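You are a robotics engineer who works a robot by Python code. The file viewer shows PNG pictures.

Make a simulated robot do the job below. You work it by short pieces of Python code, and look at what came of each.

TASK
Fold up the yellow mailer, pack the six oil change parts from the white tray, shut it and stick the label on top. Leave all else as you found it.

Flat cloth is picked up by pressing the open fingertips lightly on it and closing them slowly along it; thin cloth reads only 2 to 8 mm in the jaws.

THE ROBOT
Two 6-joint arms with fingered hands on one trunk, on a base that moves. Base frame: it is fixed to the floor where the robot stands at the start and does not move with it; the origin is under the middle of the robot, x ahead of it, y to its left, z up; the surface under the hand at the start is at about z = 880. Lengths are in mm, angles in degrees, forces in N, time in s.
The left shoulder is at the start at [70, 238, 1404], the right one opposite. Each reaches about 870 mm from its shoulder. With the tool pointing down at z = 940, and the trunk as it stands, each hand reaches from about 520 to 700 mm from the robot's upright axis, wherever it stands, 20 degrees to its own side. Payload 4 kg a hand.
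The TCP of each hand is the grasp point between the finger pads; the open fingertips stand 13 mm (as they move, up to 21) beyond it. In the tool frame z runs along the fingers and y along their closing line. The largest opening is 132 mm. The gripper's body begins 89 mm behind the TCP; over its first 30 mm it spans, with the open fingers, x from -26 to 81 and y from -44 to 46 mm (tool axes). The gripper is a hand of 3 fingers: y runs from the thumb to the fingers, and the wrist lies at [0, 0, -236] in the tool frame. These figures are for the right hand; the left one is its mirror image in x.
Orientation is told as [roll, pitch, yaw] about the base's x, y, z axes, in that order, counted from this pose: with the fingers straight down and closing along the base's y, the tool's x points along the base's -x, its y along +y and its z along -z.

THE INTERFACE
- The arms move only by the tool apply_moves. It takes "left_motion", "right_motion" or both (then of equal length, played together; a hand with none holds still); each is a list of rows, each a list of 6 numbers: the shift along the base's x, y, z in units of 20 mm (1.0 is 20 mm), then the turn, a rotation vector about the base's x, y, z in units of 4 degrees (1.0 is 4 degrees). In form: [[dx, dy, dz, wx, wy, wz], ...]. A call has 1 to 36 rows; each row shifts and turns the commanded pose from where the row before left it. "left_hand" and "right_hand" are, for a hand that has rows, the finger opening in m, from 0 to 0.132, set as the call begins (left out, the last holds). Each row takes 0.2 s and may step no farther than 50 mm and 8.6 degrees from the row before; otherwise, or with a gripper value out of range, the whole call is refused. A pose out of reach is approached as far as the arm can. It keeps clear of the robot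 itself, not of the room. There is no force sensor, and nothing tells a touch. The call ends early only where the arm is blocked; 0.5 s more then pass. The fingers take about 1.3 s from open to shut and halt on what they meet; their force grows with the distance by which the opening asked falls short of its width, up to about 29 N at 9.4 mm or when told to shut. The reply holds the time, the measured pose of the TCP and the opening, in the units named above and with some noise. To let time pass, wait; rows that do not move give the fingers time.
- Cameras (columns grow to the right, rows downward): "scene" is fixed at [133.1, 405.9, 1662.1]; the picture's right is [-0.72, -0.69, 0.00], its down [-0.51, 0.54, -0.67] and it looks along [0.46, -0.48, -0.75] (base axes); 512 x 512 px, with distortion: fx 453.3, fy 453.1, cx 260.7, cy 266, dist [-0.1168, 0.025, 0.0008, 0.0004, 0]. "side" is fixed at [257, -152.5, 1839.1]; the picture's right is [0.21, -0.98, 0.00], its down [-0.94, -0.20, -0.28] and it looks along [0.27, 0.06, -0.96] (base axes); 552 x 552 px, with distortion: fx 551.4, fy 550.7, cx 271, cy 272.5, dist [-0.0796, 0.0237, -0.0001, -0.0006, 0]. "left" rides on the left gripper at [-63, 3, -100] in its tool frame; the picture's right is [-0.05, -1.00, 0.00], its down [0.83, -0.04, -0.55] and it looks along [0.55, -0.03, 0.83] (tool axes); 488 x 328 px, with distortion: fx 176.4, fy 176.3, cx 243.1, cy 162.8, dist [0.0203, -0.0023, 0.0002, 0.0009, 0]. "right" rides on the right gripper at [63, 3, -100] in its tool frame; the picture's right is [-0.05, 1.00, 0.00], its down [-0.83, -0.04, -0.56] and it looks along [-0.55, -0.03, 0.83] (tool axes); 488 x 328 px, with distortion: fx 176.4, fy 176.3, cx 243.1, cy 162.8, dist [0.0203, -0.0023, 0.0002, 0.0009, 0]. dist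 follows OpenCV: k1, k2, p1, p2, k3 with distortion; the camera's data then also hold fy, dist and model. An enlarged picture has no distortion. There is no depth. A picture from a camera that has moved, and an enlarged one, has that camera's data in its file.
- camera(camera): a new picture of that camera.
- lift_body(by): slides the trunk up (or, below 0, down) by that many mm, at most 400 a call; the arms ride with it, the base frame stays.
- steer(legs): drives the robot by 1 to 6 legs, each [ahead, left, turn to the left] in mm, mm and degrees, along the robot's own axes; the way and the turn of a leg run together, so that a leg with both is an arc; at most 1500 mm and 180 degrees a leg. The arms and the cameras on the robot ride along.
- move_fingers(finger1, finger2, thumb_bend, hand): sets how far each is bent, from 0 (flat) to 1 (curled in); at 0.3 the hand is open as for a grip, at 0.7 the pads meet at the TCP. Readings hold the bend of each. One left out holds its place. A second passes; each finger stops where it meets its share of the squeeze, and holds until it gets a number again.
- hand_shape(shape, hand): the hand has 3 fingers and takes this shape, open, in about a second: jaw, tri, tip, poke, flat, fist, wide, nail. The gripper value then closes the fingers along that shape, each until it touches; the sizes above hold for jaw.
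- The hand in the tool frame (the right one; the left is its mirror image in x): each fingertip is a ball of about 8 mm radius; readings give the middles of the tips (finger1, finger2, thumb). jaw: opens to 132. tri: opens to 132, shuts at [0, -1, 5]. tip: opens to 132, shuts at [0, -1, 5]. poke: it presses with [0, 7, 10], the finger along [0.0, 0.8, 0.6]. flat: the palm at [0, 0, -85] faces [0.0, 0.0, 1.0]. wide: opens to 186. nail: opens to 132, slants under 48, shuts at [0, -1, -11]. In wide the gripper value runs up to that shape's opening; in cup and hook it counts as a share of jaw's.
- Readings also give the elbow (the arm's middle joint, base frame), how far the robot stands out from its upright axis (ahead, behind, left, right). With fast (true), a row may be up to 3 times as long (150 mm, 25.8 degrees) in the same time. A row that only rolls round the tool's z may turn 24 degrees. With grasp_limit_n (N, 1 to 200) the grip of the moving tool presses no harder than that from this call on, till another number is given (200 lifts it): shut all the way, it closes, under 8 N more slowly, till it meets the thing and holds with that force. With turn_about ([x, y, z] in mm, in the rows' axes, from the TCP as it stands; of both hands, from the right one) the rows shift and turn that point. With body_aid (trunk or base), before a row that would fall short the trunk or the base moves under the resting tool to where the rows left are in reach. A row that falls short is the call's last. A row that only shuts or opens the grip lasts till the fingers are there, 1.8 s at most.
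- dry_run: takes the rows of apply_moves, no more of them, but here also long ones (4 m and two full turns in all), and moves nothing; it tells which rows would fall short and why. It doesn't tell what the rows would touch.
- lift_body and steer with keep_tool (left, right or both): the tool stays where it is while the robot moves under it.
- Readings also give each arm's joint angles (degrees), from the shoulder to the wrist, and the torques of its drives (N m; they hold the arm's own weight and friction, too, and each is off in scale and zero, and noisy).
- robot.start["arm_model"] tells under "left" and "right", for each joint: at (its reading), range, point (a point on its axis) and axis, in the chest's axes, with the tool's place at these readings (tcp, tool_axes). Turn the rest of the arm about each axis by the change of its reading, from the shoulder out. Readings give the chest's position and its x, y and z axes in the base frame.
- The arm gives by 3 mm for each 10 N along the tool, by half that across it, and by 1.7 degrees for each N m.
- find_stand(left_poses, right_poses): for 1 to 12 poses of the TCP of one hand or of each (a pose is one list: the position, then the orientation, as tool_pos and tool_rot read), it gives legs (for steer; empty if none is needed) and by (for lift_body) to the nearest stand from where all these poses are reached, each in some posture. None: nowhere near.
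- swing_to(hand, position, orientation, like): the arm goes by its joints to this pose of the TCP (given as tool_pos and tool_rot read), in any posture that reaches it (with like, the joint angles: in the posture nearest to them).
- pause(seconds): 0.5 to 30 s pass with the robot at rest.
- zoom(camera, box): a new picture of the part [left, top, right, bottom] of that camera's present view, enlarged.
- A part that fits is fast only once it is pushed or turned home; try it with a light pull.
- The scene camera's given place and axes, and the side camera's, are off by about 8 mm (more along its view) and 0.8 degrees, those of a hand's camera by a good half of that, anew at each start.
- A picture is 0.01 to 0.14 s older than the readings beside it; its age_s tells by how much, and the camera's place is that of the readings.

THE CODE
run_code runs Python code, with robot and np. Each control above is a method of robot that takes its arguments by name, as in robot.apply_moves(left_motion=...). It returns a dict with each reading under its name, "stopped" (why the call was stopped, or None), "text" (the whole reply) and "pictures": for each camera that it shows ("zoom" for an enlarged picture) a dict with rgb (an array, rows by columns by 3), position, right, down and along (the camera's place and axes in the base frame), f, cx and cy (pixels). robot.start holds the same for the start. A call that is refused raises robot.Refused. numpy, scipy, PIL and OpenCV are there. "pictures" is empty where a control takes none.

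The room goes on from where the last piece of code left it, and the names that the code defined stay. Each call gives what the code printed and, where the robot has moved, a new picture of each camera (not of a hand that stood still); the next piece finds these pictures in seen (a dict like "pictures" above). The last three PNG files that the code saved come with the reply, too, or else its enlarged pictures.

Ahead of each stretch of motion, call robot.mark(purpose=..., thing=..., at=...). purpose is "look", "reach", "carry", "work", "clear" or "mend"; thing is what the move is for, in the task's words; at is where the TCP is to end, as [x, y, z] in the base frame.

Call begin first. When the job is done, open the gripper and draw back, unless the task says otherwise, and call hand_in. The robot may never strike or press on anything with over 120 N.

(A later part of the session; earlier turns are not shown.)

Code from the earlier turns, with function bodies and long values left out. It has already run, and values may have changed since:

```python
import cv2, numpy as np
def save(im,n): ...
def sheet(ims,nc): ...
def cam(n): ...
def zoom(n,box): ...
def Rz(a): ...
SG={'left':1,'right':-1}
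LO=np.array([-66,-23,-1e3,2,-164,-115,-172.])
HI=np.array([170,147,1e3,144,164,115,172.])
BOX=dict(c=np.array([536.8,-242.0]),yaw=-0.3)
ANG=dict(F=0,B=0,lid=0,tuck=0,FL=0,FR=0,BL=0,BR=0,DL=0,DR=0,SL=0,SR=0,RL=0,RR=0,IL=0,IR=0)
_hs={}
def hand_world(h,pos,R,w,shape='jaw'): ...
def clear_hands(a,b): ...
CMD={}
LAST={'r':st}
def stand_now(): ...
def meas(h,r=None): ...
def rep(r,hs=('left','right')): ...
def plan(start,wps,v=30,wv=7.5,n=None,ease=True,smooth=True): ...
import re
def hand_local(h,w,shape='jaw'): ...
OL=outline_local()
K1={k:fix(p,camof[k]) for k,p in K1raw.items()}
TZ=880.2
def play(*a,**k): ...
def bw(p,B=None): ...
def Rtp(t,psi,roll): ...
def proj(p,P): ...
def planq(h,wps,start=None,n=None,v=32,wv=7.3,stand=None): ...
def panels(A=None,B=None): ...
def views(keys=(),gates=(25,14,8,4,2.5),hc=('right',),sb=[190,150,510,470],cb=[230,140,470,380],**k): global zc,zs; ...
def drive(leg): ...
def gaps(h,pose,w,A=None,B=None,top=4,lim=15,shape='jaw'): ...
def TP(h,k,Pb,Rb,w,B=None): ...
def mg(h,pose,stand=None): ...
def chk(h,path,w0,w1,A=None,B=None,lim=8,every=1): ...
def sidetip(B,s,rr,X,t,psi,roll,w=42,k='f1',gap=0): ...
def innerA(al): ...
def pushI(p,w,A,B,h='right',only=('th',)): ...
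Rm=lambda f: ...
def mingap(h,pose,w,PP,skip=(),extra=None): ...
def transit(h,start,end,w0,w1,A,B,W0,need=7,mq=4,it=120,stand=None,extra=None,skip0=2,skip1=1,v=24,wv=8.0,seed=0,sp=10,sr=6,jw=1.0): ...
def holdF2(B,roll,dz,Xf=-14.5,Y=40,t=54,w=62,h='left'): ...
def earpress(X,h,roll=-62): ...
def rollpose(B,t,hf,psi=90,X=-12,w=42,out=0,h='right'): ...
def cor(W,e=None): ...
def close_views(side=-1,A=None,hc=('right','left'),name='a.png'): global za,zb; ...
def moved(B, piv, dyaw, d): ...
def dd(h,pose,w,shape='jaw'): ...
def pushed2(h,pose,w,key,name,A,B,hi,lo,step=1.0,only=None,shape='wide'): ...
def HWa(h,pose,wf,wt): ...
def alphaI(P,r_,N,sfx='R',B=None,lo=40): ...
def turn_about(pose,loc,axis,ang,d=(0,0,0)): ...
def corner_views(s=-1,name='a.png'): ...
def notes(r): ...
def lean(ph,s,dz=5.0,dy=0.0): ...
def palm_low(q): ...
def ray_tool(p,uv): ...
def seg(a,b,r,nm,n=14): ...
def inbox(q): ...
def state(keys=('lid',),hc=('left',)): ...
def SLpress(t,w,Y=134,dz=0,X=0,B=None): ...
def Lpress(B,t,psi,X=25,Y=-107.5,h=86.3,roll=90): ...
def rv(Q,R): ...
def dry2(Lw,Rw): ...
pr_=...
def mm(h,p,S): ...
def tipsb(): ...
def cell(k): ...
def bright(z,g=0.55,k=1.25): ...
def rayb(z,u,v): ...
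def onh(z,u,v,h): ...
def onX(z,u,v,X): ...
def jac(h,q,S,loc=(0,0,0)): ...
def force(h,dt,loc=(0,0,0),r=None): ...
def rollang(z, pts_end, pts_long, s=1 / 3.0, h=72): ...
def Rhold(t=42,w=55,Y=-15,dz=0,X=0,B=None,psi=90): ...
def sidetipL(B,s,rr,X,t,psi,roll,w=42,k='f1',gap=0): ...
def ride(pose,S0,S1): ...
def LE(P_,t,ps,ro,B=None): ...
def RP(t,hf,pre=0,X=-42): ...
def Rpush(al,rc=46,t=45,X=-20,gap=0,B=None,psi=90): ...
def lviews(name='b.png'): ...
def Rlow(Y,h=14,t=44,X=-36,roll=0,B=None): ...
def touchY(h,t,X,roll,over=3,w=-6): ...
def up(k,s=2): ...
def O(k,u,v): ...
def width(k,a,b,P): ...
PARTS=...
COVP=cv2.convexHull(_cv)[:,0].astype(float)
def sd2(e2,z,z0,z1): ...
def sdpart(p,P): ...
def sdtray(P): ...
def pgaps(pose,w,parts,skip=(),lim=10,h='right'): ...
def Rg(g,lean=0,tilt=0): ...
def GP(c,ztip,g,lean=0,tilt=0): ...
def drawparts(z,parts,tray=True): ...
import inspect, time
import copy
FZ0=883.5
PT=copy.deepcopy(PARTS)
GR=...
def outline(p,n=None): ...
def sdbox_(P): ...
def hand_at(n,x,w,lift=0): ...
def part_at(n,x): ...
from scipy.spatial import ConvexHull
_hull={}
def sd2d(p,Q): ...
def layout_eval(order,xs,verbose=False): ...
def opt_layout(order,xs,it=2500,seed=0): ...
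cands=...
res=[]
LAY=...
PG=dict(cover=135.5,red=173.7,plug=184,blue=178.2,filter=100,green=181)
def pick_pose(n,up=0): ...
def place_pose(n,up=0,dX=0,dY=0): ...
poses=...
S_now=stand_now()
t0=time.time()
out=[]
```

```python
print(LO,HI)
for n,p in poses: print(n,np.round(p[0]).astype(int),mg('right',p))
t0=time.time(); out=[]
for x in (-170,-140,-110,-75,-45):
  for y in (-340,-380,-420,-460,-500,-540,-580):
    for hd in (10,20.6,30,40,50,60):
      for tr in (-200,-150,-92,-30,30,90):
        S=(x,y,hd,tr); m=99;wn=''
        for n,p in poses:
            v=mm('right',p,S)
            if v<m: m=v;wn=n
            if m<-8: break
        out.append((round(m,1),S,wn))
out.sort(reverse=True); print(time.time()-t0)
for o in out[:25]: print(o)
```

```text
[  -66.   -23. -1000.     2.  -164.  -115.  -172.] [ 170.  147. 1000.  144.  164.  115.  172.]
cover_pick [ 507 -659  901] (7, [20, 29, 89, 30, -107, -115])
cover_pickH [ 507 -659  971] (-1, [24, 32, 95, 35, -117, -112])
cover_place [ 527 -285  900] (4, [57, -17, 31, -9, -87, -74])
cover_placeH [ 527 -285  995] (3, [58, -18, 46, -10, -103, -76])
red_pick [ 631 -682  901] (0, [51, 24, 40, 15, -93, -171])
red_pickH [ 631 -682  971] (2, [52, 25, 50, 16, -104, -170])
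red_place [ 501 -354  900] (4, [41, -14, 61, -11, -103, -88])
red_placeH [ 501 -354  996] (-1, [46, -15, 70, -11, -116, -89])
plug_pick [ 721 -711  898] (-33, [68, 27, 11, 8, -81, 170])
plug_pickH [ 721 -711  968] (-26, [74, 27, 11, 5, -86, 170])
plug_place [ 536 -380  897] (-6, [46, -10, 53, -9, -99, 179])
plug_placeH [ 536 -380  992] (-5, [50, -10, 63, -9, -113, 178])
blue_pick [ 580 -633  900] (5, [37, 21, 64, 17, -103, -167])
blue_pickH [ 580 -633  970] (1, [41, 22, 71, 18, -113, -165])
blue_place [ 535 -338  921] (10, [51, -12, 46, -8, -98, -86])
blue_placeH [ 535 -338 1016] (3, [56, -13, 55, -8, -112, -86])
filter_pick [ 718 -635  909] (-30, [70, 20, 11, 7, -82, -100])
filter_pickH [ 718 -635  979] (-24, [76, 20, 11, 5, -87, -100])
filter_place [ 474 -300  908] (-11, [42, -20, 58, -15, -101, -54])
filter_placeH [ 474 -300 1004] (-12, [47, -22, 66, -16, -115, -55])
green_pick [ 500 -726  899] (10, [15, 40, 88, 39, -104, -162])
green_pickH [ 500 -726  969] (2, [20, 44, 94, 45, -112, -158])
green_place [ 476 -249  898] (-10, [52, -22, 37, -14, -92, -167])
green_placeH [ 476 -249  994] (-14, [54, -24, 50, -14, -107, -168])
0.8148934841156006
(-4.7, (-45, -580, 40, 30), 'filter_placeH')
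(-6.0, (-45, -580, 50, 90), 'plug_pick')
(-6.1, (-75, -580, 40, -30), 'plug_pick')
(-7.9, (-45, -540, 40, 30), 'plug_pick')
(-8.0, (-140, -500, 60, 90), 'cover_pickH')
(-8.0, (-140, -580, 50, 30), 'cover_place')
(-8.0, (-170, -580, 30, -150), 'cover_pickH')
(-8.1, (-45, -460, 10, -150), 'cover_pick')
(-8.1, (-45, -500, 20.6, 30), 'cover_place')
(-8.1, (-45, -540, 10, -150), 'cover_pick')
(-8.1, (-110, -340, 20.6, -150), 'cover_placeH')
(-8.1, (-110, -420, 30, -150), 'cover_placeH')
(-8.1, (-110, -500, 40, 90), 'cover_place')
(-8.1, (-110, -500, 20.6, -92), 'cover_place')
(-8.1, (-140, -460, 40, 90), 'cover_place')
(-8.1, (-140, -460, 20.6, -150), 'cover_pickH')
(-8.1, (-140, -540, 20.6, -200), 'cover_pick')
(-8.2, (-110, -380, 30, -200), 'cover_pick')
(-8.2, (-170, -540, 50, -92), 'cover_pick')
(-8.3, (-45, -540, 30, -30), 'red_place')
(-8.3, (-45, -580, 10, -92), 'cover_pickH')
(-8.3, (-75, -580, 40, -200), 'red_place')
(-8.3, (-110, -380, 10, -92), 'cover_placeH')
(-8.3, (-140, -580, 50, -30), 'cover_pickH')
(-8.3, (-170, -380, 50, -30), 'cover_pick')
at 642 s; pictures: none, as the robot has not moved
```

```python
def part_opts(n):
    L={'green':(-9,-4,0,4,9),'blue':(-9,-4,0,4,9),'red':(-10,-5,0,5),'filter':(-20,-14,-7,0),'plug':(-7,0,7),'cover':(-5,-2,0)}[n]
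    T={'green':(0,),'blue':(-3,0,3),'red':(-4,0,4),'filter':(-5,0,5),'plug':(-5,0,5),'cover':(0,)}[n]
    G={'green':((181,180),(1,0),(181,0),(1,180)),'blue':((178.2,90),(-1.8,90)),'red':((173.7,90),),'filter':((80,70),(100,70),(80,90)),'plug':((4,0),(60,0),(120,180),(160,170),(90,0),(90,170)),'cover':((135.5,84),)}[n]
    return [(l,t,g) for l in L for t in T for g in G]
def poses_for(n,o,xy=None):
    l,t,(g0,g1)=o; x=list(LAY[n]); 
    if xy is not None: x[:2]=xy
    p=PT[n]; u=lambda g:np.array([-np.sin(np.radians(g)),np.cos(np.radians(g))])
    a=GP(np.array(p['c'])+x[5]*u(g0),p['z0']+GR[n]['ht'],g0,l,t)
    b=GP(bw(np.r_[np.array(x[:2])+x[5]*u(g1),0])[:2],TZ+2.5+GR[n]['ht']+(22.3 if n=='blue' else 0),g1+BOX['yaw'],l,t)
    return [a,(a[0]+[0,0,35],a[1]),b,(b[0]+[0,0,55],b[1])]
OP={n:[(o,poses_for(n,o)) for o in part_opts(n)] for n in LAY}
def stand_score(S,OPx,floor=-99):
    worst=99; sel_={}
    for n in OPx:
        best=-99
        for o,ps in OPx[n]:
            m=99
            for p in ps:
                m=min(m,mm('right',p,S))
                if m<=best: break
            if m>best: best=m; sel_[n]=(o,round(m,1))
        worst=min(worst,best)
        if worst<floor: return worst,sel_
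    return worst,sel_
OPx={n:OP[n] for n in ('plug','cover','green','filter','red','blue')}
t0=time.time(); out=[]
for x in (-140,-110,-75,-45):
  for y in (-380,-420,-460,-500,-540,-580):
    for hd in (20.6,30,40,50):
      for tr in (-150,-92,-30,30):
        S=(x,y,hd,tr); w,s_=stand_score(S,OPx,-6); out.append((round(w,1),S,s_))
out.sort(key=lambda o:-o[0]); print(time.time()-t0)
for o in out[:14]: print(o[0],o[1],{k:v[1] for k,v in o[2].items()})
print(out[0][2])
```

```text
10.506982326507568
12.1 (-75, -580, 50, 30) {'plug': 12.1, 'cover': 17.1, 'green': 17.5, 'filter': 21.8, 'red': 19.9, 'blue': 20.0}
7.7 (-110, -580, 40, -92) {'plug': 8.0, 'cover': 10.9, 'green': 12.2, 'filter': 8.3, 'red': 7.7, 'blue': 9.1}
6.7 (-75, -540, 40, -30) {'plug': 11.7, 'cover': 15.9, 'green': 14.4, 'filter': 6.7, 'red': 11.9, 'blue': 11.2}
6.6 (-45, -500, 40, 30) {'plug': 14.1, 'cover': 17.7, 'green': 8.5, 'filter': 6.6, 'red': 17.6, 'blue': 16.6}
4.5 (-45, -540, 40, 30) {'plug': 16.0, 'cover': 14.9, 'green': 4.9, 'filter': 4.5, 'red': 16.5, 'blue': 18.7}
4.2 (-75, -580, 40, -30) {'plug': 13.8, 'cover': 11.6, 'green': 12.1, 'filter': 4.2, 'red': 14.5, 'blue': 14.4}
3.1 (-75, -540, 40, 30) {'plug': 3.1, 'cover': 11.6, 'green': 12.3, 'filter': 5.6, 'red': 17.4, 'blue': 20.4}
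2.7 (-140, -580, 40, -150) {'plug': 3.7, 'cover': 7.6, 'green': 9.4, 'filter': 10.3, 'red': 2.7, 'blue': 5.6}
2.4 (-75, -580, 40, -92) {'plug': 4.4, 'cover': 11.5, 'green': 10.5, 'filter': 2.4, 'red': 4.9, 'blue': 5.4}
1.5 (-75, -500, 40, 30) {'plug': 1.5, 'cover': 20.4, 'green': 18.3, 'filter': 8.3, 'red': 15.6, 'blue': 18.6}
0.8 (-45, -580, 40, 30) {'plug': 14.0, 'cover': 7.3, 'green': 4.9, 'filter': 0.8, 'red': 14.6, 'blue': 17.8}
0.6 (-110, -580, 40, -30) {'plug': 0.7, 'cover': 0.6, 'green': 1.6, 'filter': 6.2, 'red': 16.6, 'blue': 18.0}
0.3 (-110, -540, 40, -30) {'plug': 0.3, 'cover': 13.6, 'green': 14.9, 'filter': 12.2, 'red': 13.7, 'blue': 14.5}
-0.4 (-110, -580, 40, -150) {'plug': 0.2, 'cover': 8.9, 'green': 7.2, 'filter': 4.0, 'red': -0.4, 'blue': 1.6}
{'plug': ((-7, 5, (120, 180)), 12.1), 'cover': ((-5, 0, (135.5, 84)), 17.1), 'green': ((9, 0, (181, 0)), 17.5), 'filter': ((-14, -5, (80, 90)), 21.8), 'red': ((-10, 0, (173.7, 90)), 19.9), 'blue': ((-9, -3, (178.2, 90)), 20.0)}
at 642 s; pictures: none, as the robot has not moved
```

```python
def part_opts(n):
    L={'green':(-6,-3,0,3,6),'blue':(-6,-3,0),'red':(-6,-3,0),'filter':(-14,-10,-6,0),'plug':(-6,-3,0,3,6),'cover':(-3,0)}[n]
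    T={'green':(0,),'blue':(0,),'red':(0,),'filter':(-3,0),'plug':(-3,0,3),'cover':(0,)}[n]
    G={'green':((181,180),(1,0),(181,0),(1,180)),'blue':((178.2,90),(-1.8,90)),'red':((173.7,90),),'filter':((80,70),(100,70),(80,90)),'plug':((4,0),(60,0),(120,180),(160,170),(90,0),(90,170)),'cover':((135.5,84),)}[n]
    return [(l,t,g) for l in L for t in T for g in G]
OP={n:[(o,poses_for(n,o)) for o in part_opts(n)] for n in LAY}
OPx={n:OP[n] for n in ('plug','filter','cover','green','red','blue')}
rng=np.random.default_rng(0); out=[]; t0=time.time()
for k in range(2500):
    S=(rng.uniform(-100,-30),rng.uniform(-620,-480),rng.uniform(36,58),rng.uniform(-40,90)); w,s_=stand_score(S,OPx,3); out.append((round(w,1),tuple(np.round(S).tolist()),s_))
out.sort(key=lambda o:-o[0]); print(time.time()-t0)
for o in out[:20]: print(o[0],o[1],{k:v[1] for k,v in o[2].items()})
print(out[0][2])
a=cam('scene'); im=a['rgb'].copy()
t=np.radians(np.arange(0,360,5))
for zz in (0,300):
    P=np.c_[-55+400*np.cos(t),-560+400*np.sin(t),0*t+zz]; uv=proj(a,P)
    for u in uv:
        if 0<u[0]<512: cv2.circle(im,(int(u[0]),int(u[1])),1,(255,0,zz*255//300),-1)
b=cam('side'); im2=b['rgb'].copy(); 
for u in proj(b,np.c_[-55+400*np.cos(t),-560+400*np.sin(t),0*t]):
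    if 0<u[0]<552: cv2.circle(im2,(int(u[0]),int(u[1])),1,(255,0,0),-1)
save(sheet([im,im2,cam('left')['rgb'],K1['right']['rgb'],K1['left']['rgb'],K1['scene']['rgb']],3),'a.png')
```

```text
160.14842057228088
14.8 (-34.0, -600.0, 52.0, 53.0) {'plug': 20.9, 'filter': 15.9, 'cover': 16.3, 'green': 14.8, 'red': 19.2, 'blue': 18.4}
13.9 (-32.0, -583.0, 51.0, 59.0) {'plug': 19.2, 'filter': 13.9, 'cover': 18.7, 'green': 15.6, 'red': 19.7, 'blue': 18.7}
13.7 (-43.0, -585.0, 49.0, 49.0) {'plug': 16.8, 'filter': 13.7, 'cover': 15.4, 'green': 16.1, 'red': 18.9, 'blue': 18.4}
13.7 (-38.0, -572.0, 49.0, 58.0) {'plug': 16.6, 'filter': 13.7, 'cover': 18.3, 'green': 18.5, 'red': 19.7, 'blue': 18.8}
13.7 (-46.0, -557.0, 48.0, 53.0) {'plug': 13.7, 'filter': 14.9, 'cover': 20.2, 'green': 16.5, 'red': 18.9, 'blue': 18.1}
13.3 (-39.0, -576.0, 47.0, 37.0) {'plug': 18.9, 'filter': 13.3, 'cover': 18.8, 'green': 14.5, 'red': 16.9, 'blue': 16.3}
13.0 (-42.0, -596.0, 55.0, 76.0) {'plug': 13.8, 'filter': 23.1, 'cover': 14.3, 'green': 13.0, 'red': 22.8, 'blue': 21.9}
13.0 (-39.0, -571.0, 52.0, 75.0) {'plug': 13.1, 'filter': 19.5, 'cover': 18.8, 'green': 13.0, 'red': 22.1, 'blue': 21.0}
13.0 (-38.0, -606.0, 51.0, 51.0) {'plug': 19.6, 'filter': 15.0, 'cover': 13.0, 'green': 13.3, 'red': 19.5, 'blue': 19.0}
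12.6 (-32.0, -549.0, 48.0, 72.0) {'plug': 14.2, 'filter': 12.6, 'cover': 21.8, 'green': 16.9, 'red': 21.2, 'blue': 19.9}
12.5 (-61.0, -588.0, 47.0, 15.0) {'plug': 14.9, 'filter': 12.5, 'cover': 12.9, 'green': 14.1, 'red': 15.2, 'blue': 15.4}
12.3 (-45.0, -570.0, 49.0, 63.0) {'plug': 12.3, 'filter': 16.2, 'cover': 15.6, 'green': 16.6, 'red': 20.9, 'blue': 20.1}
12.3 (-32.0, -578.0, 49.0, 60.0) {'plug': 17.8, 'filter': 12.3, 'cover': 16.8, 'green': 15.6, 'red': 20.1, 'blue': 19.2}
12.1 (-34.0, -583.0, 53.0, 72.0) {'plug': 16.9, 'filter': 21.1, 'cover': 18.4, 'green': 12.1, 'red': 21.7, 'blue': 20.6}
11.8 (-52.0, -564.0, 47.0, 47.0) {'plug': 11.8, 'filter': 13.4, 'cover': 15.8, 'green': 17.1, 'red': 18.8, 'blue': 18.3}
11.7 (-41.0, -573.0, 48.0, 55.0) {'plug': 15.4, 'filter': 11.7, 'cover': 16.1, 'green': 17.0, 'red': 19.7, 'blue': 19.0}
11.7 (-31.0, -565.0, 49.0, 83.0) {'plug': 12.4, 'filter': 11.7, 'cover': 15.3, 'green': 16.0, 'red': 23.6, 'blue': 22.4}
11.7 (-38.0, -586.0, 54.0, 87.0) {'plug': 11.7, 'filter': 22.0, 'cover': 14.6, 'green': 15.3, 'red': 24.4, 'blue': 23.3}
11.5 (-34.0, -566.0, 49.0, 81.0) {'plug': 11.5, 'filter': 11.9, 'cover': 14.0, 'green': 14.7, 'red': 23.5, 'blue': 22.4}
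11.5 (-38.0, -601.0, 53.0, 72.0) {'plug': 15.7, 'filter': 18.8, 'cover': 11.5, 'green': 11.9, 'red': 22.5, 'blue': 21.7}
{'plug': ((-6, 3, (90, 170)), 20.9), 'filter': ((-6, -3, (80, 90)), 15.9), 'cover': ((-3, 0, (135.5, 84)), 16.3), 'green': ((-6, 0, (1, 180)), 14.8), 'red': ((-6, 0, (173.7, 90)), 19.2), 'blue': ((-6, 0, (178.2, 90)), 18.4)}
at 645 s; pictures: a.png
```

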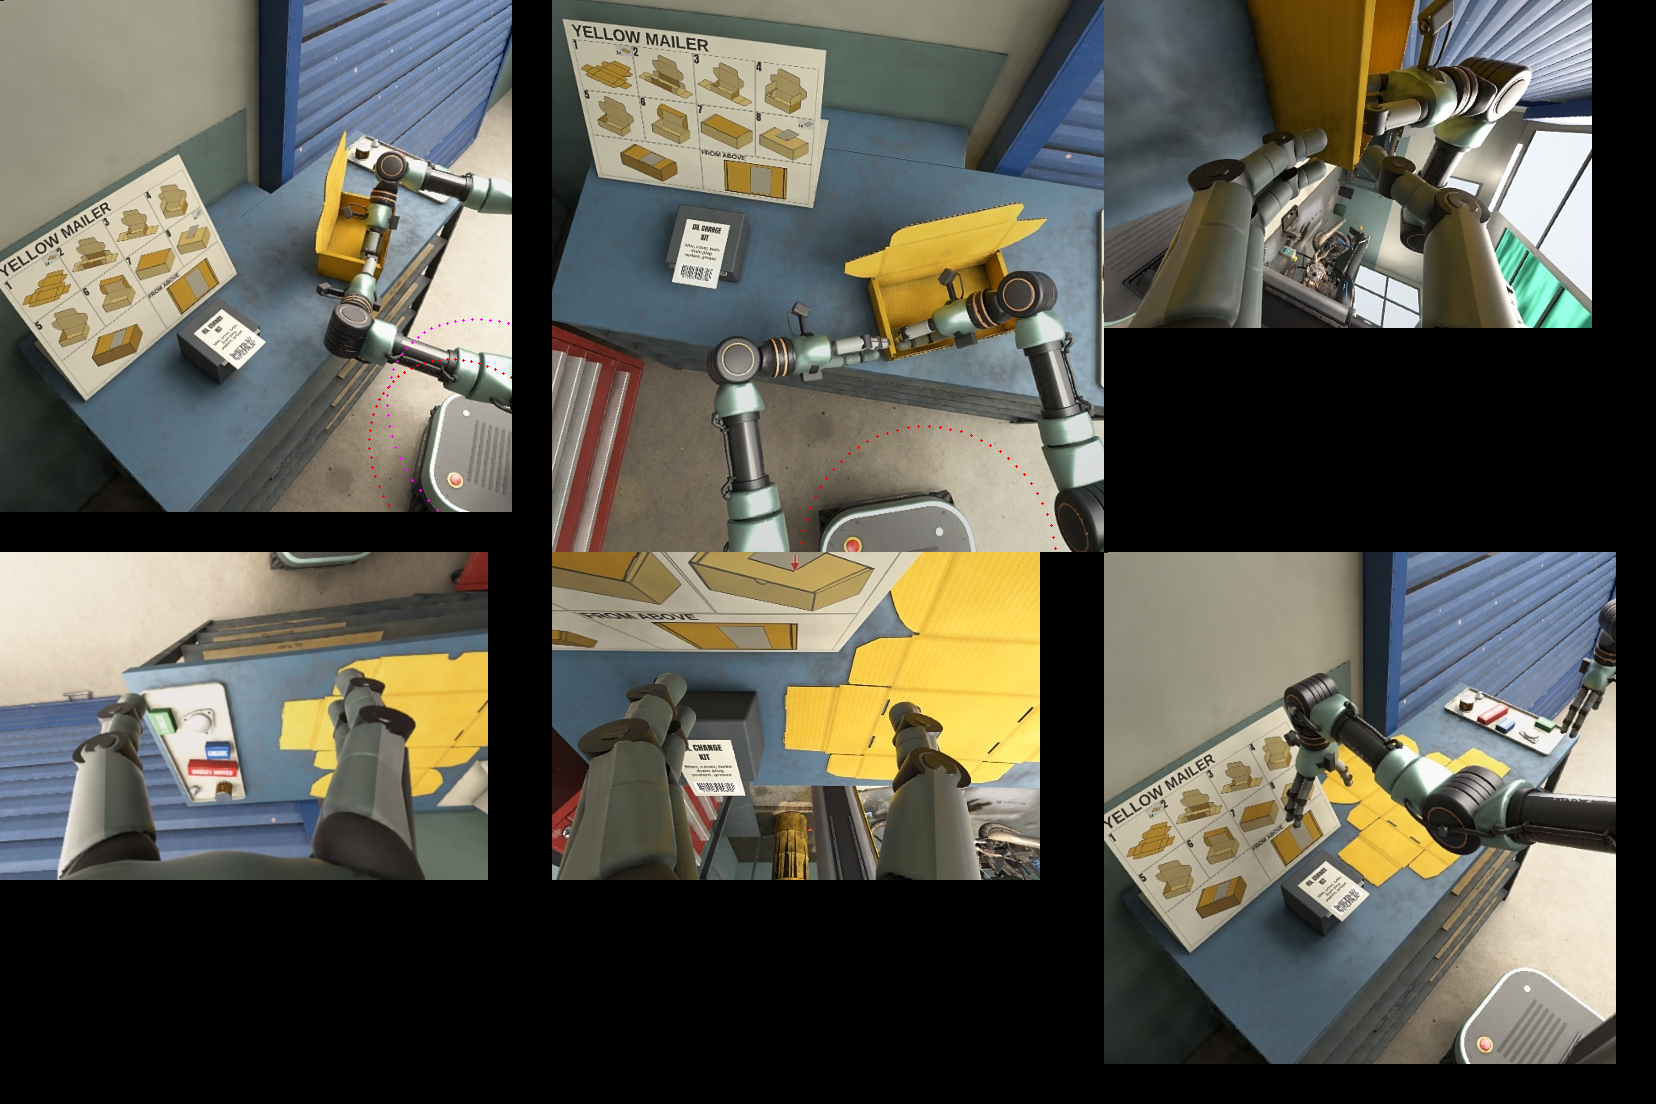

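```python
S1=(-52,-562,47.5,48); S0=stand_now()
for h,w in (('right',0),('left',23)):
    p=meas(h)
    print(h,'lift',[gaps(h,(p[0]+[0,0,u],p[1]),w,top=1,lim=99) for u in (0,10,25,50,80,110,140)])
    o=[]
    for f in np.linspace(0,1,7):
        S=tuple(np.array(S0)+(np.array(S1)-np.array(S0))*np.array([f,f,f,1])); q=ride(p,S0,S); o.append((np.round(q[0]).astype(int).tolist(),gaps(h,q,w,top=1,lim=999)[0][:3]))
    print(o)
```

```text
right lift [[(-0.7, 'IL', 'th', 21, 34)], [(-0.7, 'IL', 'th', 11, 34)], [(-0.0, 'IL', 'thtip', 20, 34)], [(1.0, 'IL', 'thtip', -4, 34)], [(21.1, 'IL', 'f2tip', -22, 46)], [(30.6, 'lid', 'cam', 126, 4)], [(33.3, 'tuck', 'cam', 26, 4)]]
[([439, -248, 1043], (33.3, 'tuck', 'cam')), ([431, -223, 1043], (24.1, 'tuck', 'cam')), ([419, -200, 1043], (18.9, 'tuck', 'cam')), ([405, -179, 1043], (17.8, 'tuck', 'cam')), ([387, -159, 1043], (34.1, 'tuck', 'cam')), ([367, -142, 1043], (47.7, 'tuck', 'wrist')), ([344, -128, 1043], (49.8, 'tuck', 'wrist'))]
left lift [[(11.4, 'RL', 'thtip', -11, 44)], [(15.6, 'SL', 'f1tip', 59, 31)], [(16.1, 'RL', 'f1tip', -25, 31)], [(29.7, 'RL', 'f1tip', -24, 31)], [(55.6, 'RL', 'f1tip', -23, 31)], [(79.8, 'DL', 'cam', 131, -137)], [(95.9, 'DL', 'cam', 131, -167)]]
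[([410, -207, 1092], (95.9, 'DL', 'cam')), ([398, -185, 1092], (102.3, 'DL', 'f1tip')), ([384, -164, 1092], (110.1, 'DL', 'f1tip')), ([367, -146, 1092], (125.7, 'DL', 'f1tip')), ([347, -130, 1092], (146.7, 'DL', 'f1tip')), ([324, -116, 1092], (171.4, 'DL', 'f1tip')), ([299, -105, 1092], (189.0, 'bench', 'f1'))]
at 645 s; pictures: none, as the robot has not moved
```

```python
for h in ('left','right'): CMD[h]=meas(h)
e=TP('right',None,(-28,42,62),Rtp(33,90,0),0)
p=plan(CMD['right'],[e],v=22,wv=5); chk('right',p,0,0,lim=30)
o=[]
for f in np.linspace(0,1,7):
    S=tuple(np.array(S0)+(np.array(S1)-np.array(S0))*np.array([f,f,f,1])); q=ride(e,S0,S); o.append((np.round(q[0]).astype(int).tolist(),gaps('right',q,0,top=1,lim=999)[0][:3]))
print(o)
print([gaps('right',(e[0]+[0,0,u],e[1]),0,top=1,lim=99) for u in (0,25,50,80,110,140)])
```

```text
0 [-34  82  28] 0 (15, [37, -7, 58, 39, -94, 93]) [(4.1, 'IL', 'th', 16, 33), (5.7, 'base', 'f2', -45, 54), (8.2, 'bench', 'f2')]
1 [-32  70  38] 0 (15, [38, -7, 60, 36, -96, 95]) [(12.9, 'F', 'f2', 43, -16), (13.9, 'IL', 'th', 7, 32), (14.9, 'RL', 'th', 31, 32)]
2 [-31  59  47] 0 (15, [38, -8, 62, 33, -99, 96]) [(15.7, 'F', 'f2', 56, -5), (19.6, 'lid', 'cam', 52, -12), (23.7, 'IL', 'th', -1, 30)]
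3 [-29  48  57] 0 (13, [39, -8, 64, 29, -102, 97]) [(18.5, 'F', 'f2', 49, -19), (19.2, 'lid', 'cam', 66, -19)]
4 [-28  42  62] 0 (11, [40, -8, 65, 28, -103, 97]) [(18.9, 'lid', 'cam', 73, -22), (19.8, 'F', 'f2', 54, -13)]
[([464, -286, 1082], (36.2, 'tuck', 'cam')), ([459, -259, 1082], (26.6, 'tuck', 'cam')), ([450, -234, 1082], (21.0, 'tuck', 'cam')), ([438, -210, 1082], (18.8, 'tuck', 'cam')), ([423, -188, 1082], (26.6, 'tuck', 'cam')), ([405, -168, 1082], (48.8, 'tuck', 'cam')), ([383, -150, 1082], (73.7, 'tuck', 'palm'))]
[[(18.9, 'lid', 'cam', 73, -22)], [(21.2, 'lid', 'cam', 98, -22)], [(23.5, 'lid', 'cam', 123, -22)], [(26.2, 'tuck', 'cam', 24, -22)], [(29.0, 'tuck', 'cam', 54, -22)], [(36.2, 'tuck', 'cam', 84, -22)]]
at 645 s; pictures: none, as the robot has not moved
```

```python
e1=TP('right',None,(-30,52,56),Rtp(39,90,0),0); e=TP('right',None,(-52,30,104),Rtp(36,82,0),0)
p=plan(CMD['right'],[e1,e],v=26,wv=5); chk('right',p,0,0,lim=30)
g=min(gaps('right',ride(e,S0,tuple(np.array(S0)+(np.array(S1)-np.array(S0))*np.array([f,f,f,1]))),0,top=1,lim=999)[0][0] for f in np.linspace(0,1,9)); print('drive gap',g)
assert g>35 and min(mm('right',x,S0) for x in p)>2
robot.mark(purpose='clear',thing='yellow mailer',at=[float(v) for v in e[0]])
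r=play(right=p,quiet=True)
eR=ride(e,S0,S1)
robot.mark(purpose='reach',thing='oil change parts in the white tray',at=[float(v) for v in eR[0]])
r=robot.lift_body(by=140.0); LAST['r']=r
for h in SG: CMD[h]=(CMD[h][0]+[0,0,140],CMD[h][1])
rep(r)
if not r['stopped']:
    s=stand_now(); t=S1[2]-s[2]; d=Rz(-t/2)@Rz(-s[2])@np.array([S1[0]-s[0],S1[1]-s[1],0])/np.sinc(t/360)
    r=drive([float(d[0]),float(d[1]),float(t)])
views(('lid','F','B'),hc=('right',),sb=[190,170,510,450],cb=[250,120,470,380])
```

```text
0 [-32  78  29] 0 (16, [38, -7, 57, 40, -94, 93]) [(7.4, 'base', 'f2', -43, 51), (7.6, 'IL', 'th', 14, 31), (9.9, 'bench', 'f2')]
1 [-28  62  44] 0 (16, [39, -7, 60, 37, -97, 95]) [(16.7, 'lid', 'cam', 44, -14), (17.3, 'F', 'f2', 49, -8), (22.1, 'IL', 'th', 0, 28)]
2 [-31  50  59] 0 (14, [38, -6, 65, 34, -101, 97]) [(16.1, 'F', 'f2', 49, -22), (21.8, 'lid', 'cam', 63, -23)]
3 [-37  40  76] 0 (11, [36, -6, 72, 34, -104, 102]) [(10.2, 'F', 'f2', 67, -13)]
4 [-46  33  94] 0 (8, [34, -6, 79, 33, -107, 107]) [(11.6, 'F', 'f2tip', 83, -30)]
5 [-52  30 104] 0 (6, [33, -6, 83, 32, -108, 109]) [(17.1, 'F', 'f2tip', 93, -27)]
drive gap 64.9
t 649.7 stopped None stand [-110.5 -456.1   20.6   49.2]
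left [ 408.9 -206.1 1091.3] w 23.7 q [ 29   4  65  72 -92  93]  err [-0.6  0.9 -0.4] rot [0. 0. 0.]
right [ 445.6 -306.5 1123.8] w 0.3 q [  33   -6   84   32 -109  110]  err [-1.81  0.58 -0.4 ] rot [-0.03  0.1   0.13]
t 652.4 stopped None stand [ -51.8 -562.2   48.    49. ]
left [ 296.4 -103.3 1091.2] w 23.7 q [ 29   4  65  72 -92  93]  err [ 1.17 -1.56 -0.5 ] rot [-0.09  0.21 -0.1 ]
right [ 374.3 -175.1 1124.7] w 0.3 q [  33   -6   84   32 -109  110]  err [-0.64 -1.95  0.5 ] rot [-0.21  0.21  0.13]
Traceback (most recent call last):
  File "code332", line 15, in <module>
    views(('lid','F','B'),hc=('right',),sb=[190,170,510,450],cb=[250,120,470,380])
    ~~~~~^^^^^^^^^^^^^^^^^^^^^^^^^^^^^^^^^^^^^^^^^^^^^^^^^^^^^^^^^^^^^^^^^^^^^^^^^
  File "code65", line 16, in views
    if keys is not None: fit([zs,zc],keys=keys,gates=gates,**k)
                         ~~~^^^^^^^^^^^^^^^^^^^^^^^^^^^^^^^^^^^
  File "code31", line 32, in fit
    a,b=un(x); P=outline(a,b); sel=[]
                 ~~~~~~~^^^^^
  File "code324", line 9, in outline
    if p['k']=='box':
       ~^^^^^
KeyError: 'k'
at 654 s; pictures: scene, right, left, side, 1659_zoom.png, 1660_zoom.png
```

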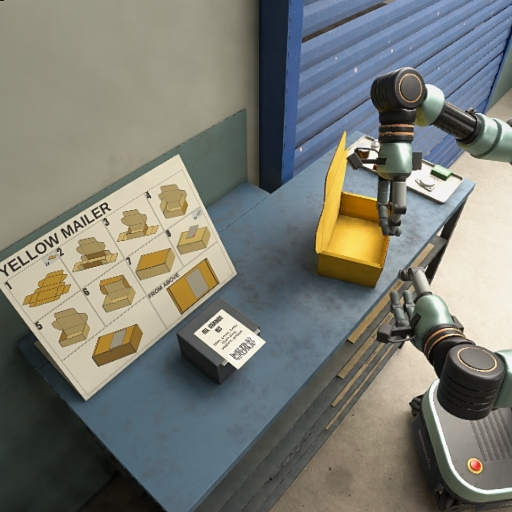

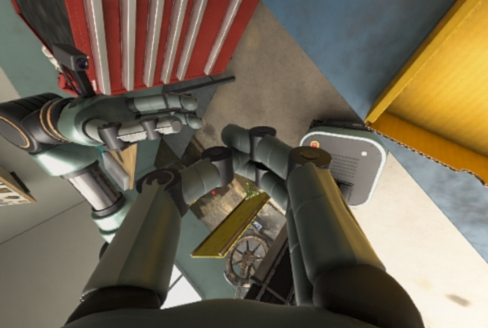

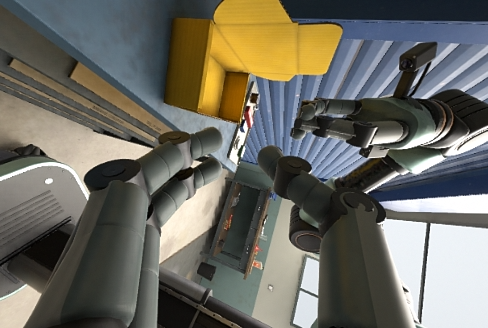

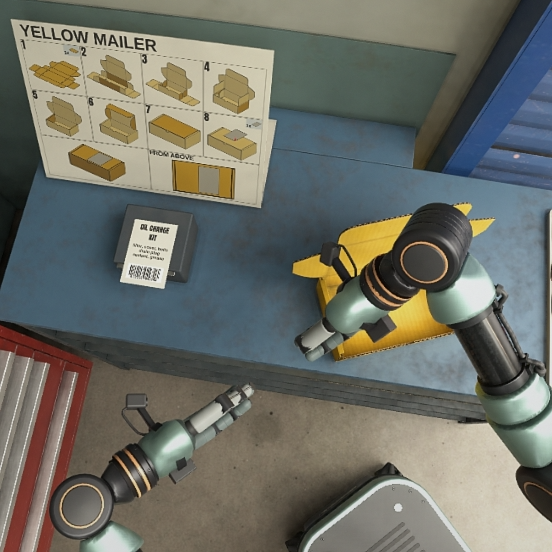

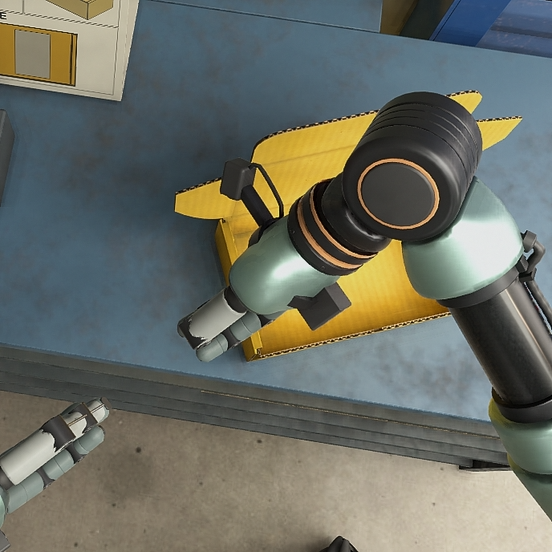

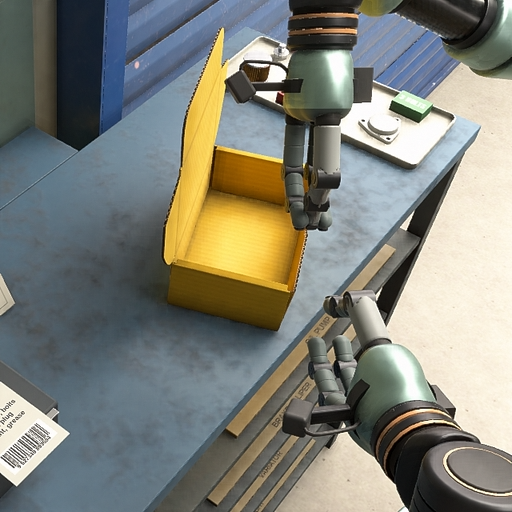

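```python
poutline=outline
src=None
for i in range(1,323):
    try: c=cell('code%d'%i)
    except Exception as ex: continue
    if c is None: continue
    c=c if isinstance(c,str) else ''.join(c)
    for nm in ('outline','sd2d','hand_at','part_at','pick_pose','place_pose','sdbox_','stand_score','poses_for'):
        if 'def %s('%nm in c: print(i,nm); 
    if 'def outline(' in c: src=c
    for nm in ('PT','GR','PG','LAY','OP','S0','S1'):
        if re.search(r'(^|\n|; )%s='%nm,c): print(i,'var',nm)
i0=src.index('def outline('); j=re.search(r'\n(?=\S)',src[i0:]).start(); print(src[i0:i0+j])
```

```text
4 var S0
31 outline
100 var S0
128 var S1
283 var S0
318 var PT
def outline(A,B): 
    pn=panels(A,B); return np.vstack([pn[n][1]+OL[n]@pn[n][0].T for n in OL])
at 654 s; pictures: none, as the robot has not moved
```

```python
def outline(A,B=None):
    if isinstance(A,dict) and 'k' in A: return poutline(A)
    pn=panels(A,B); return np.vstack([pn[n][1]+OL[n]@pn[n][0].T for n in OL])
for h in ('left','right'): CMD[h]=meas(h)
views(('lid','F','B'),hc=('left',),sb=[260,170,510,400],cb=[280,120,430,300]); print(BOX,ANG)
pm=meas('right'); ims=[]; ZB={}
for c in ('scene','side','left'):
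    p=cam(c); u=proj(p,[pm[0]+pm[1]@[0,0,-110]])[0]; s={'scene':55,'side':70,'left':80}[c]
    z=zoom(c,[u[0]-s,u[1]-s,u[0]+s,u[1]+s]); ZB[c]=z; im=z['rgb'].copy()
    for x in (-60,-40,-20,0,20,40,60,80):
        for zz in (-90,-110,-130,-150,-170):
            v=proj(z,[pm[0]+pm[1]@[x,0,zz]])[0]; cv2.circle(im,(int(v[0]),int(v[1])),2,(255,0,0) if x<0 else (0,0,255),-1)
    ims.append(im)
save(sheet(ims,3),'b.png')
```

```text
box [ 509.54 -312.88   25.05] {'lid': (-2.1, 6), 'F': (82.8, 97), 'B': (88.5, 0)} n 532 rms 1.13
{'c': array([ 509.54, -312.88]), 'yaw': np.float64(25.048421591195943)} {'F': np.float64(82.80967884950003), 'B': np.float64(88.48565531867092), 'lid': np.float64(-2.0565390630247244), 'tuck': 0, 'FL': 90, 'FR': 90, 'BL': 90, 'BR': 90, 'DL': 0, 'DR': 0, 'SL': 90, 'SR': 90, 'RL': 88, 'RR': 86, 'IL': 92, 'IR': 94, 'pitch': 0, 'roll': 0, 'up': 0}
at 662 s; pictures: a.png, b.png
```

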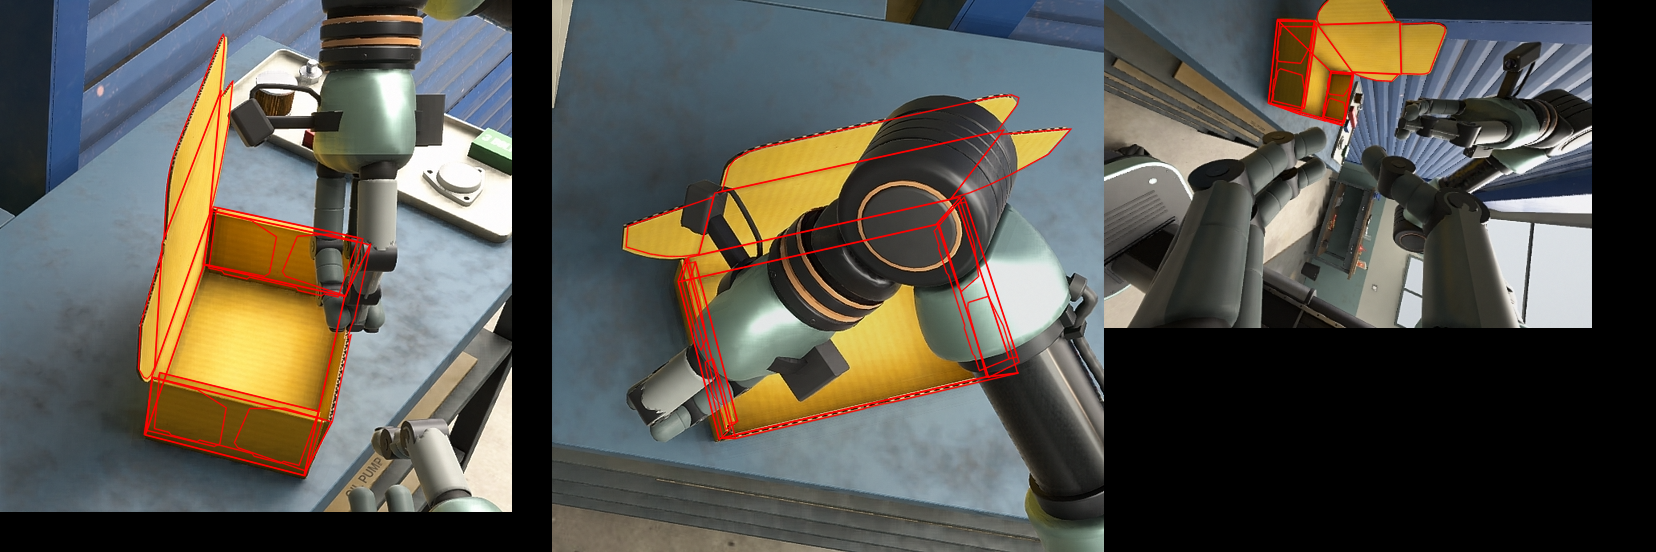

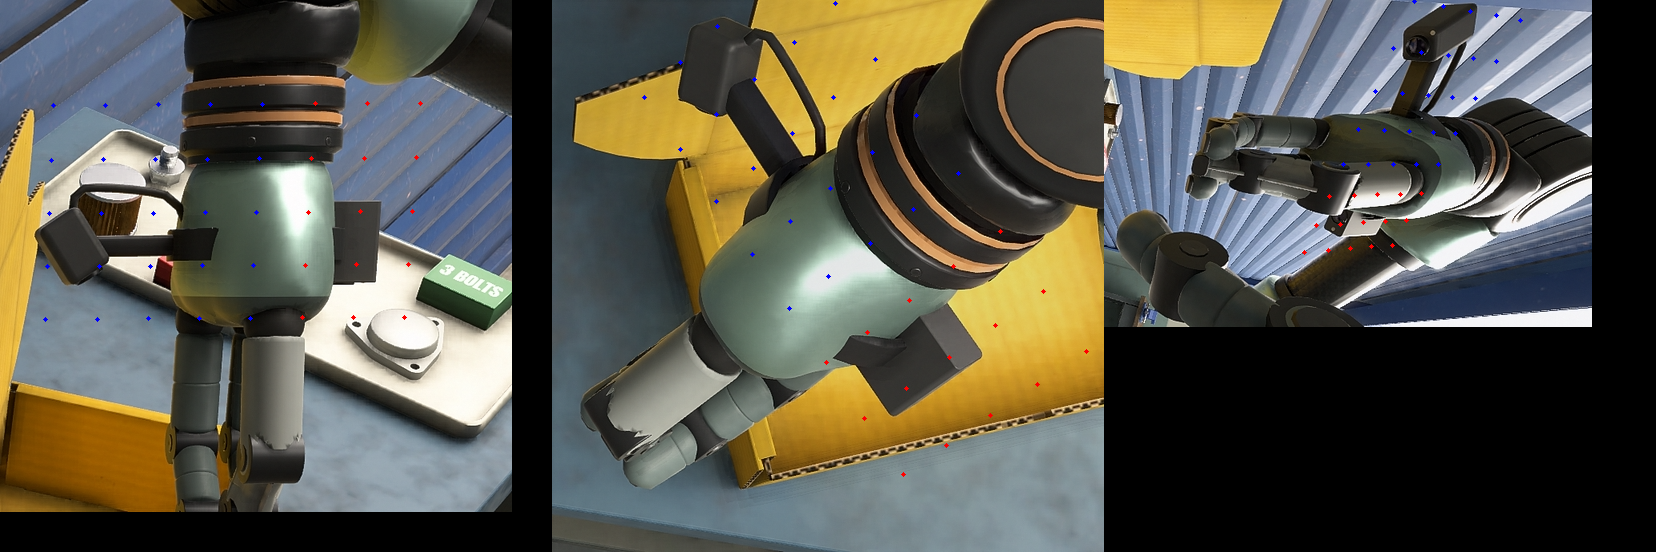

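```python
_hl0=hand_local
def hand_local(h,w,shape='jaw'):
    key=(h,round(w),shape,3)
    if key in _hs: return _hs[key]
    S,N=_hl0(h,w,shape); s=-1 if h=='right' else 1
    S=np.vstack([S,[[s*36,0,-113,13],[s*36,0,-126,13]]]); N=np.r_[N,['block','block']]
    _hs[key]=(S,N); return _hs[key]
Sx=stand_now()
LAY['cover']=[28,16,84,-4,0,0]
hv=pick_pose('cover',62)
print(mg('right',pick_pose('cover')),mg('right',hv),mg('right',place_pose('cover')),mg('right',place_pose('cover',95)))
p=planq('right',[hv],v=38,wv=7.8)
for i,x in enumerate(p): print(i,np.round(x[0]).astype(int),mg('right',x),gaps('right',x,60,top=1,lim=60),pgaps(x,60,PT,lim=40)[:1],clear_hands(('left',*meas('left'),23),('right',*x,60)) if False else '')
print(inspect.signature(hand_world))
```

```text
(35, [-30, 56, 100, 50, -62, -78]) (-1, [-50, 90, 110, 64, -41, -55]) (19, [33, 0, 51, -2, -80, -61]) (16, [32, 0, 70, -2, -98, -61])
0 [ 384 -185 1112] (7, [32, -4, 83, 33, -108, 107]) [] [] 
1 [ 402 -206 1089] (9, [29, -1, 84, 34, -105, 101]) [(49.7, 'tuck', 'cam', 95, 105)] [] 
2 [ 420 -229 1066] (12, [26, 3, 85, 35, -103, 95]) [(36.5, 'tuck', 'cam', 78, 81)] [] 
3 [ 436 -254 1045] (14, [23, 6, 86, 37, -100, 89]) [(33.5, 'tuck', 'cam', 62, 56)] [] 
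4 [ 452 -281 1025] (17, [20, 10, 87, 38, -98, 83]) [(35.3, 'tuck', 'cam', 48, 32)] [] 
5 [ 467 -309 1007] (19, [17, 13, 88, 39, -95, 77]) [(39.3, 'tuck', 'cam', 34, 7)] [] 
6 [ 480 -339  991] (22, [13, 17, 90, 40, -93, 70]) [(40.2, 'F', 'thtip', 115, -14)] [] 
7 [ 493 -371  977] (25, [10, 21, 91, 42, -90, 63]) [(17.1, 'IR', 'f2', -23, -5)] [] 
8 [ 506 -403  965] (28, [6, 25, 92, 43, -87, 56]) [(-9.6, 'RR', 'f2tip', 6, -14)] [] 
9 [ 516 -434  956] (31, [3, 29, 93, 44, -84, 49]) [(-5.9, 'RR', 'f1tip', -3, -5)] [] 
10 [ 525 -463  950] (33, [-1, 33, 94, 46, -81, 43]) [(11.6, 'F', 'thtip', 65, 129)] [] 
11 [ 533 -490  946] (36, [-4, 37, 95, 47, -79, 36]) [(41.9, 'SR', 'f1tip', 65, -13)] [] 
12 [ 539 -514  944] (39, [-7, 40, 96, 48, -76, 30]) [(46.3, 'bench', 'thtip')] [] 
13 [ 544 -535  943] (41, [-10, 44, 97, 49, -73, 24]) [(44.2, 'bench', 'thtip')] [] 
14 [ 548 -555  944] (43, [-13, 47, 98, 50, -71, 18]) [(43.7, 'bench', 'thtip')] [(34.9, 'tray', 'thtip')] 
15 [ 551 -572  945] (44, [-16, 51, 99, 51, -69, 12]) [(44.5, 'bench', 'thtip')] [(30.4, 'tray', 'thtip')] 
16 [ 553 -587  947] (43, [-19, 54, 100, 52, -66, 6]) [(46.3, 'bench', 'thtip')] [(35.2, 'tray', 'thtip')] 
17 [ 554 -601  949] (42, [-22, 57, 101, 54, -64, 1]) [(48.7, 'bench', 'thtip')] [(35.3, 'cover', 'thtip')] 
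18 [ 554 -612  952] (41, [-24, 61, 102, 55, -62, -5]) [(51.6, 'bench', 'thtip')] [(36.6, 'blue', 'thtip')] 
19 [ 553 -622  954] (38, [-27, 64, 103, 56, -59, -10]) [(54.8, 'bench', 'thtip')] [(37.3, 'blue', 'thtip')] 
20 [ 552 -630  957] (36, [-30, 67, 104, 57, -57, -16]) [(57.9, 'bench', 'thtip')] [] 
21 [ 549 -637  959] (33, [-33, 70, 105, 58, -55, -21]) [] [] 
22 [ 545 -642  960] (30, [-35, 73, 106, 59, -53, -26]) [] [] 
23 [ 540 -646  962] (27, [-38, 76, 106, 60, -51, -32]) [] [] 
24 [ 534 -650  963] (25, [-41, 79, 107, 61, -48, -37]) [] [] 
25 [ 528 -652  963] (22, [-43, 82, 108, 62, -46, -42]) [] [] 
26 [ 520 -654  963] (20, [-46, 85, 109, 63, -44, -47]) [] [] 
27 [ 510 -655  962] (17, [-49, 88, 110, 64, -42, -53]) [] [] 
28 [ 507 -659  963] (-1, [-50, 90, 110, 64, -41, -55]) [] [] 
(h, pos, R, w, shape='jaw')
at 662 s; pictures: none, as the robot has not moved
```

```python
for n,g in (('cover',135.5),('green',181),('blue',178),('red',174)):
    for ln in (-4,0,5):
        o=[]
        for up in (0,20,35,50,70):
            p=PT[n]; q=GP(p['c'],p['z0']+GR[n]['ht']+up,g,ln,0); m=mg('right',q); o.append((m[0],m[1][1]))
        print(n,ln,o)
print(mg('right',GP(PT['green']['c'],894.5,181,0,0)))
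for z in (900,930,960,990,1020):
    print(z,[[mg('right',GP((x,y),z,135,0,0))[1][1] for y in (-720,-660,-600,-540,-480)] for x in (500,540,580)])
```

```text
cover -4 [(35, 56), (32, 62), (29, 68), (24, 77), (-4, 90)]
cover 0 [(40, 53), (37, 58), (35, 63), (32, 69), (23, 84)]
cover 5 [(36, 49), (37, 54), (37, 57), (39, 62), (36, 69)]
green -4 [(18, 72), (-1, 90), (-6, 90), (-11, 90), (-18, 90)]
green 0 [(23, 68), (13, 82), (-3, 90), (-8, 90), (-16, 90)]
green 5 [(28, 63), (23, 71), (14, 84), (-4, 90), (-11, 90)]
blue -4 [(35, 48), (37, 51), (39, 54), (42, 57), (43, 62)]
blue 0 [(36, 45), (36, 48), (36, 51), (35, 54), (35, 58)]
blue 5 [(32, 42), (30, 45), (29, 47), (28, 49), (27, 53)]
red -4 [(28, 48), (31, 50), (33, 53), (34, 55), (37, 59)]
red 0 [(29, 45), (32, 48), (34, 50), (34, 52), (33, 56)]
red 5 [(30, 43), (31, 45), (29, 47), (28, 49), (27, 52)]
(23, [-43, 68, 98, 62, -51, -123])
900 [[69, 54, 41, 30, 20], [64, 53, 41, 31, 22], [60, 50, 41, 32, 24]]
930 [[90, 63, 46, 33, 22], [79, 60, 46, 34, 24], [69, 56, 45, 34, 25]]
960 [[90, 80, 53, 36, 23], [90, 70, 51, 37, 26], [90, 63, 49, 37, 27]]
990 [[90, 90, 61, 40, 25], [90, 90, 58, 41, 28], [90, 73, 54, 40, 29]]
1020 [[90, 90, 72, 44, 28], [90, 90, 65, 44, 30], [90, 90, 60, 43, 31]]
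at 662 s; pictures: none, as the robot has not moved
```

```python
LAY['cover']=[27.5,16,84,-3,0,0]
hv=pick_pose('cover',36)
p0=planq('right',[hv],v=38,wv=7.8)
k=len(p0)//3
via=(np.array([452,-400,1022.]),p0[k][1]); via2=(np.array([505,-590,968.]),p0[int(len(p0)*0.7)][1])
p=planq('right',[via,via2,hv],v=38,wv=8.0)
def show(p,w,parts=None,every=1,h='right'):
    ws=w if hasattr(w,'__len__') else [w]*len(p)
    for i,x in enumerate(p):
        if i%every==0 or i==len(p)-1: print(i,np.round(x[0]).astype(int),mg(h,x),gaps(h,x,ws[i],top=1,lim=40),pgaps(x,ws[i],PT if parts is None else parts,lim=25)[:2])
show(p,58); play(right=p,dry=True)
print(min(clear_hands(('left',*meas('left'),23),('right',*x,60))[1] for x in p))
```

```text
0 [ 383 -189 1116] (6, [31, -4, 85, 33, -108, 106]) [] []
1 [ 400 -219 1099] (7, [27, 0, 89, 35, -107, 98]) [] []
2 [ 414 -249 1085] (8, [23, 4, 93, 37, -106, 90]) [] []
3 [ 425 -278 1073] (10, [19, 8, 97, 38, -105, 82]) [] []
4 [ 434 -305 1063] (11, [16, 12, 100, 40, -103, 75]) [] []
5 [ 440 -332 1053] (13, [12, 15, 103, 41, -102, 67]) [] []
6 [ 445 -358 1042] (14, [9, 19, 105, 43, -100, 60]) [] []
7 [ 450 -386 1029] (16, [5, 23, 106, 44, -98, 52]) [] []
8 [ 455 -415 1015] (18, [2, 27, 107, 46, -96, 45]) [] []
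9 [ 461 -444 1002] (21, [-2, 31, 107, 47, -94, 37]) [(32.3, 'IR', 'f2tip', -42, -61)] []
10 [ 469 -470  993] (24, [-5, 36, 108, 49, -91, 29]) [(30.3, 'RR', 'f2tip', -16, -64)] []
11 [ 477 -495  986] (27, [-8, 40, 108, 50, -87, 22]) [(30.2, 'SR', 'f1tip', 105, -72)] []
12 [ 484 -516  982] (31, [-11, 44, 108, 52, -84, 15]) [(39.1, 'SR', 'f1tip', 101, -77)] []
13 [ 491 -535  979] (34, [-14, 48, 109, 53, -80, 8]) [] []
14 [ 497 -551  976] (35, [-17, 52, 109, 54, -77, 1]) [] []
15 [ 501 -565  974] (35, [-20, 55, 109, 55, -74, -6]) [] []
16 [ 504 -577  972] (34, [-22, 58, 109, 56, -71, -13]) [] []
17 [ 505 -588  969] (34, [-24, 60, 109, 57, -69, -20]) [] []
18 [ 505 -598  965] (34, [-26, 61, 109, 57, -67, -27]) [] []
19 [ 505 -609  960] (35, [-28, 63, 109, 57, -65, -35]) [] []
20 [ 506 -620  956] (35, [-30, 64, 108, 57, -64, -42]) [] []
21 [ 507 -631  951] (34, [-32, 65, 108, 57, -62, -50]) [] []
22 [ 508 -643  946] (32, [-33, 66, 107, 57, -61, -58]) [] []
23 [ 507 -654  940] (31, [-35, 67, 106, 57, -60, -66]) [] []
24 [ 507 -659  937] (30, [-35, 67, 106, 57, -59, -70]) [] []
in reach
63.3
at 664 s; pictures: scene, side
```

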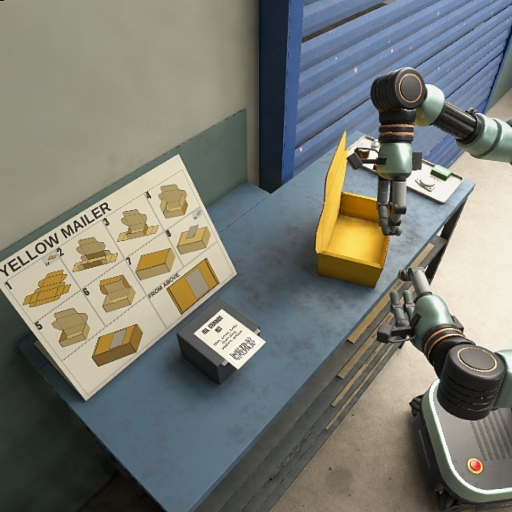

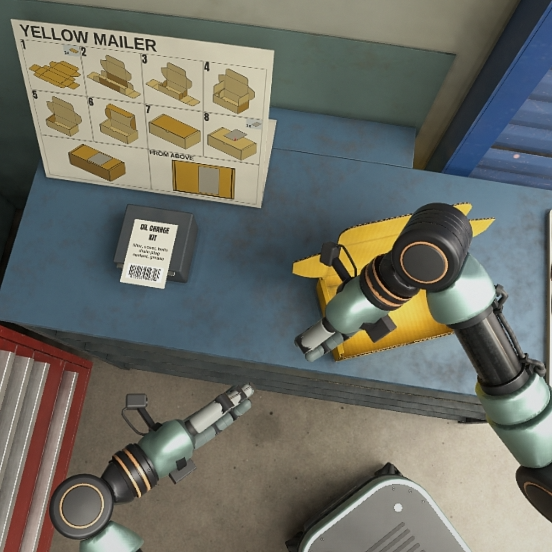

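```python
robot.mark(purpose='reach',thing='filter cover',at=[float(v) for v in pick_pose('cover')[0]])
r=play(right=p,rw=60,quiet=True)
def pview(n,parts=None,s=60,extra=()):
    parts=parts or PT; c=np.r_[parts[n]['c'],parts[n]['z0']+8]; global pr_,pz_,ps_
    pr_=cam('right'); u=proj(pr_,[c])[0]; pz_=zoom('right',[u[0]-s*1.488,u[1]-s,u[0]+s*1.488,u[1]+s])
    sc=cam('scene'); u=proj(sc,[c])[0]; ps_=zoom('scene',[u[0]-32,u[1]-32,u[0]+32,u[1]+32])
    big=lambda im:cv2.resize(im,None,fx=1.56,fy=1.56,interpolation=cv2.INTER_CUBIC)
    save(sheet([big(drawparts(pz_,parts)),drawparts(ps_,parts),big(drawparts(pr_,parts)),ps_['rgb']],2),'a.png')
pview('cover'); print(LAST['r']['right_fingertips'])
```

```text
[[12.4, 37.3, 5.6], [-11.8, 37.9, 5.2], [-0.4, -38.8, 3.8]]
at 672 s; pictures: scene, right, side, a.png
```

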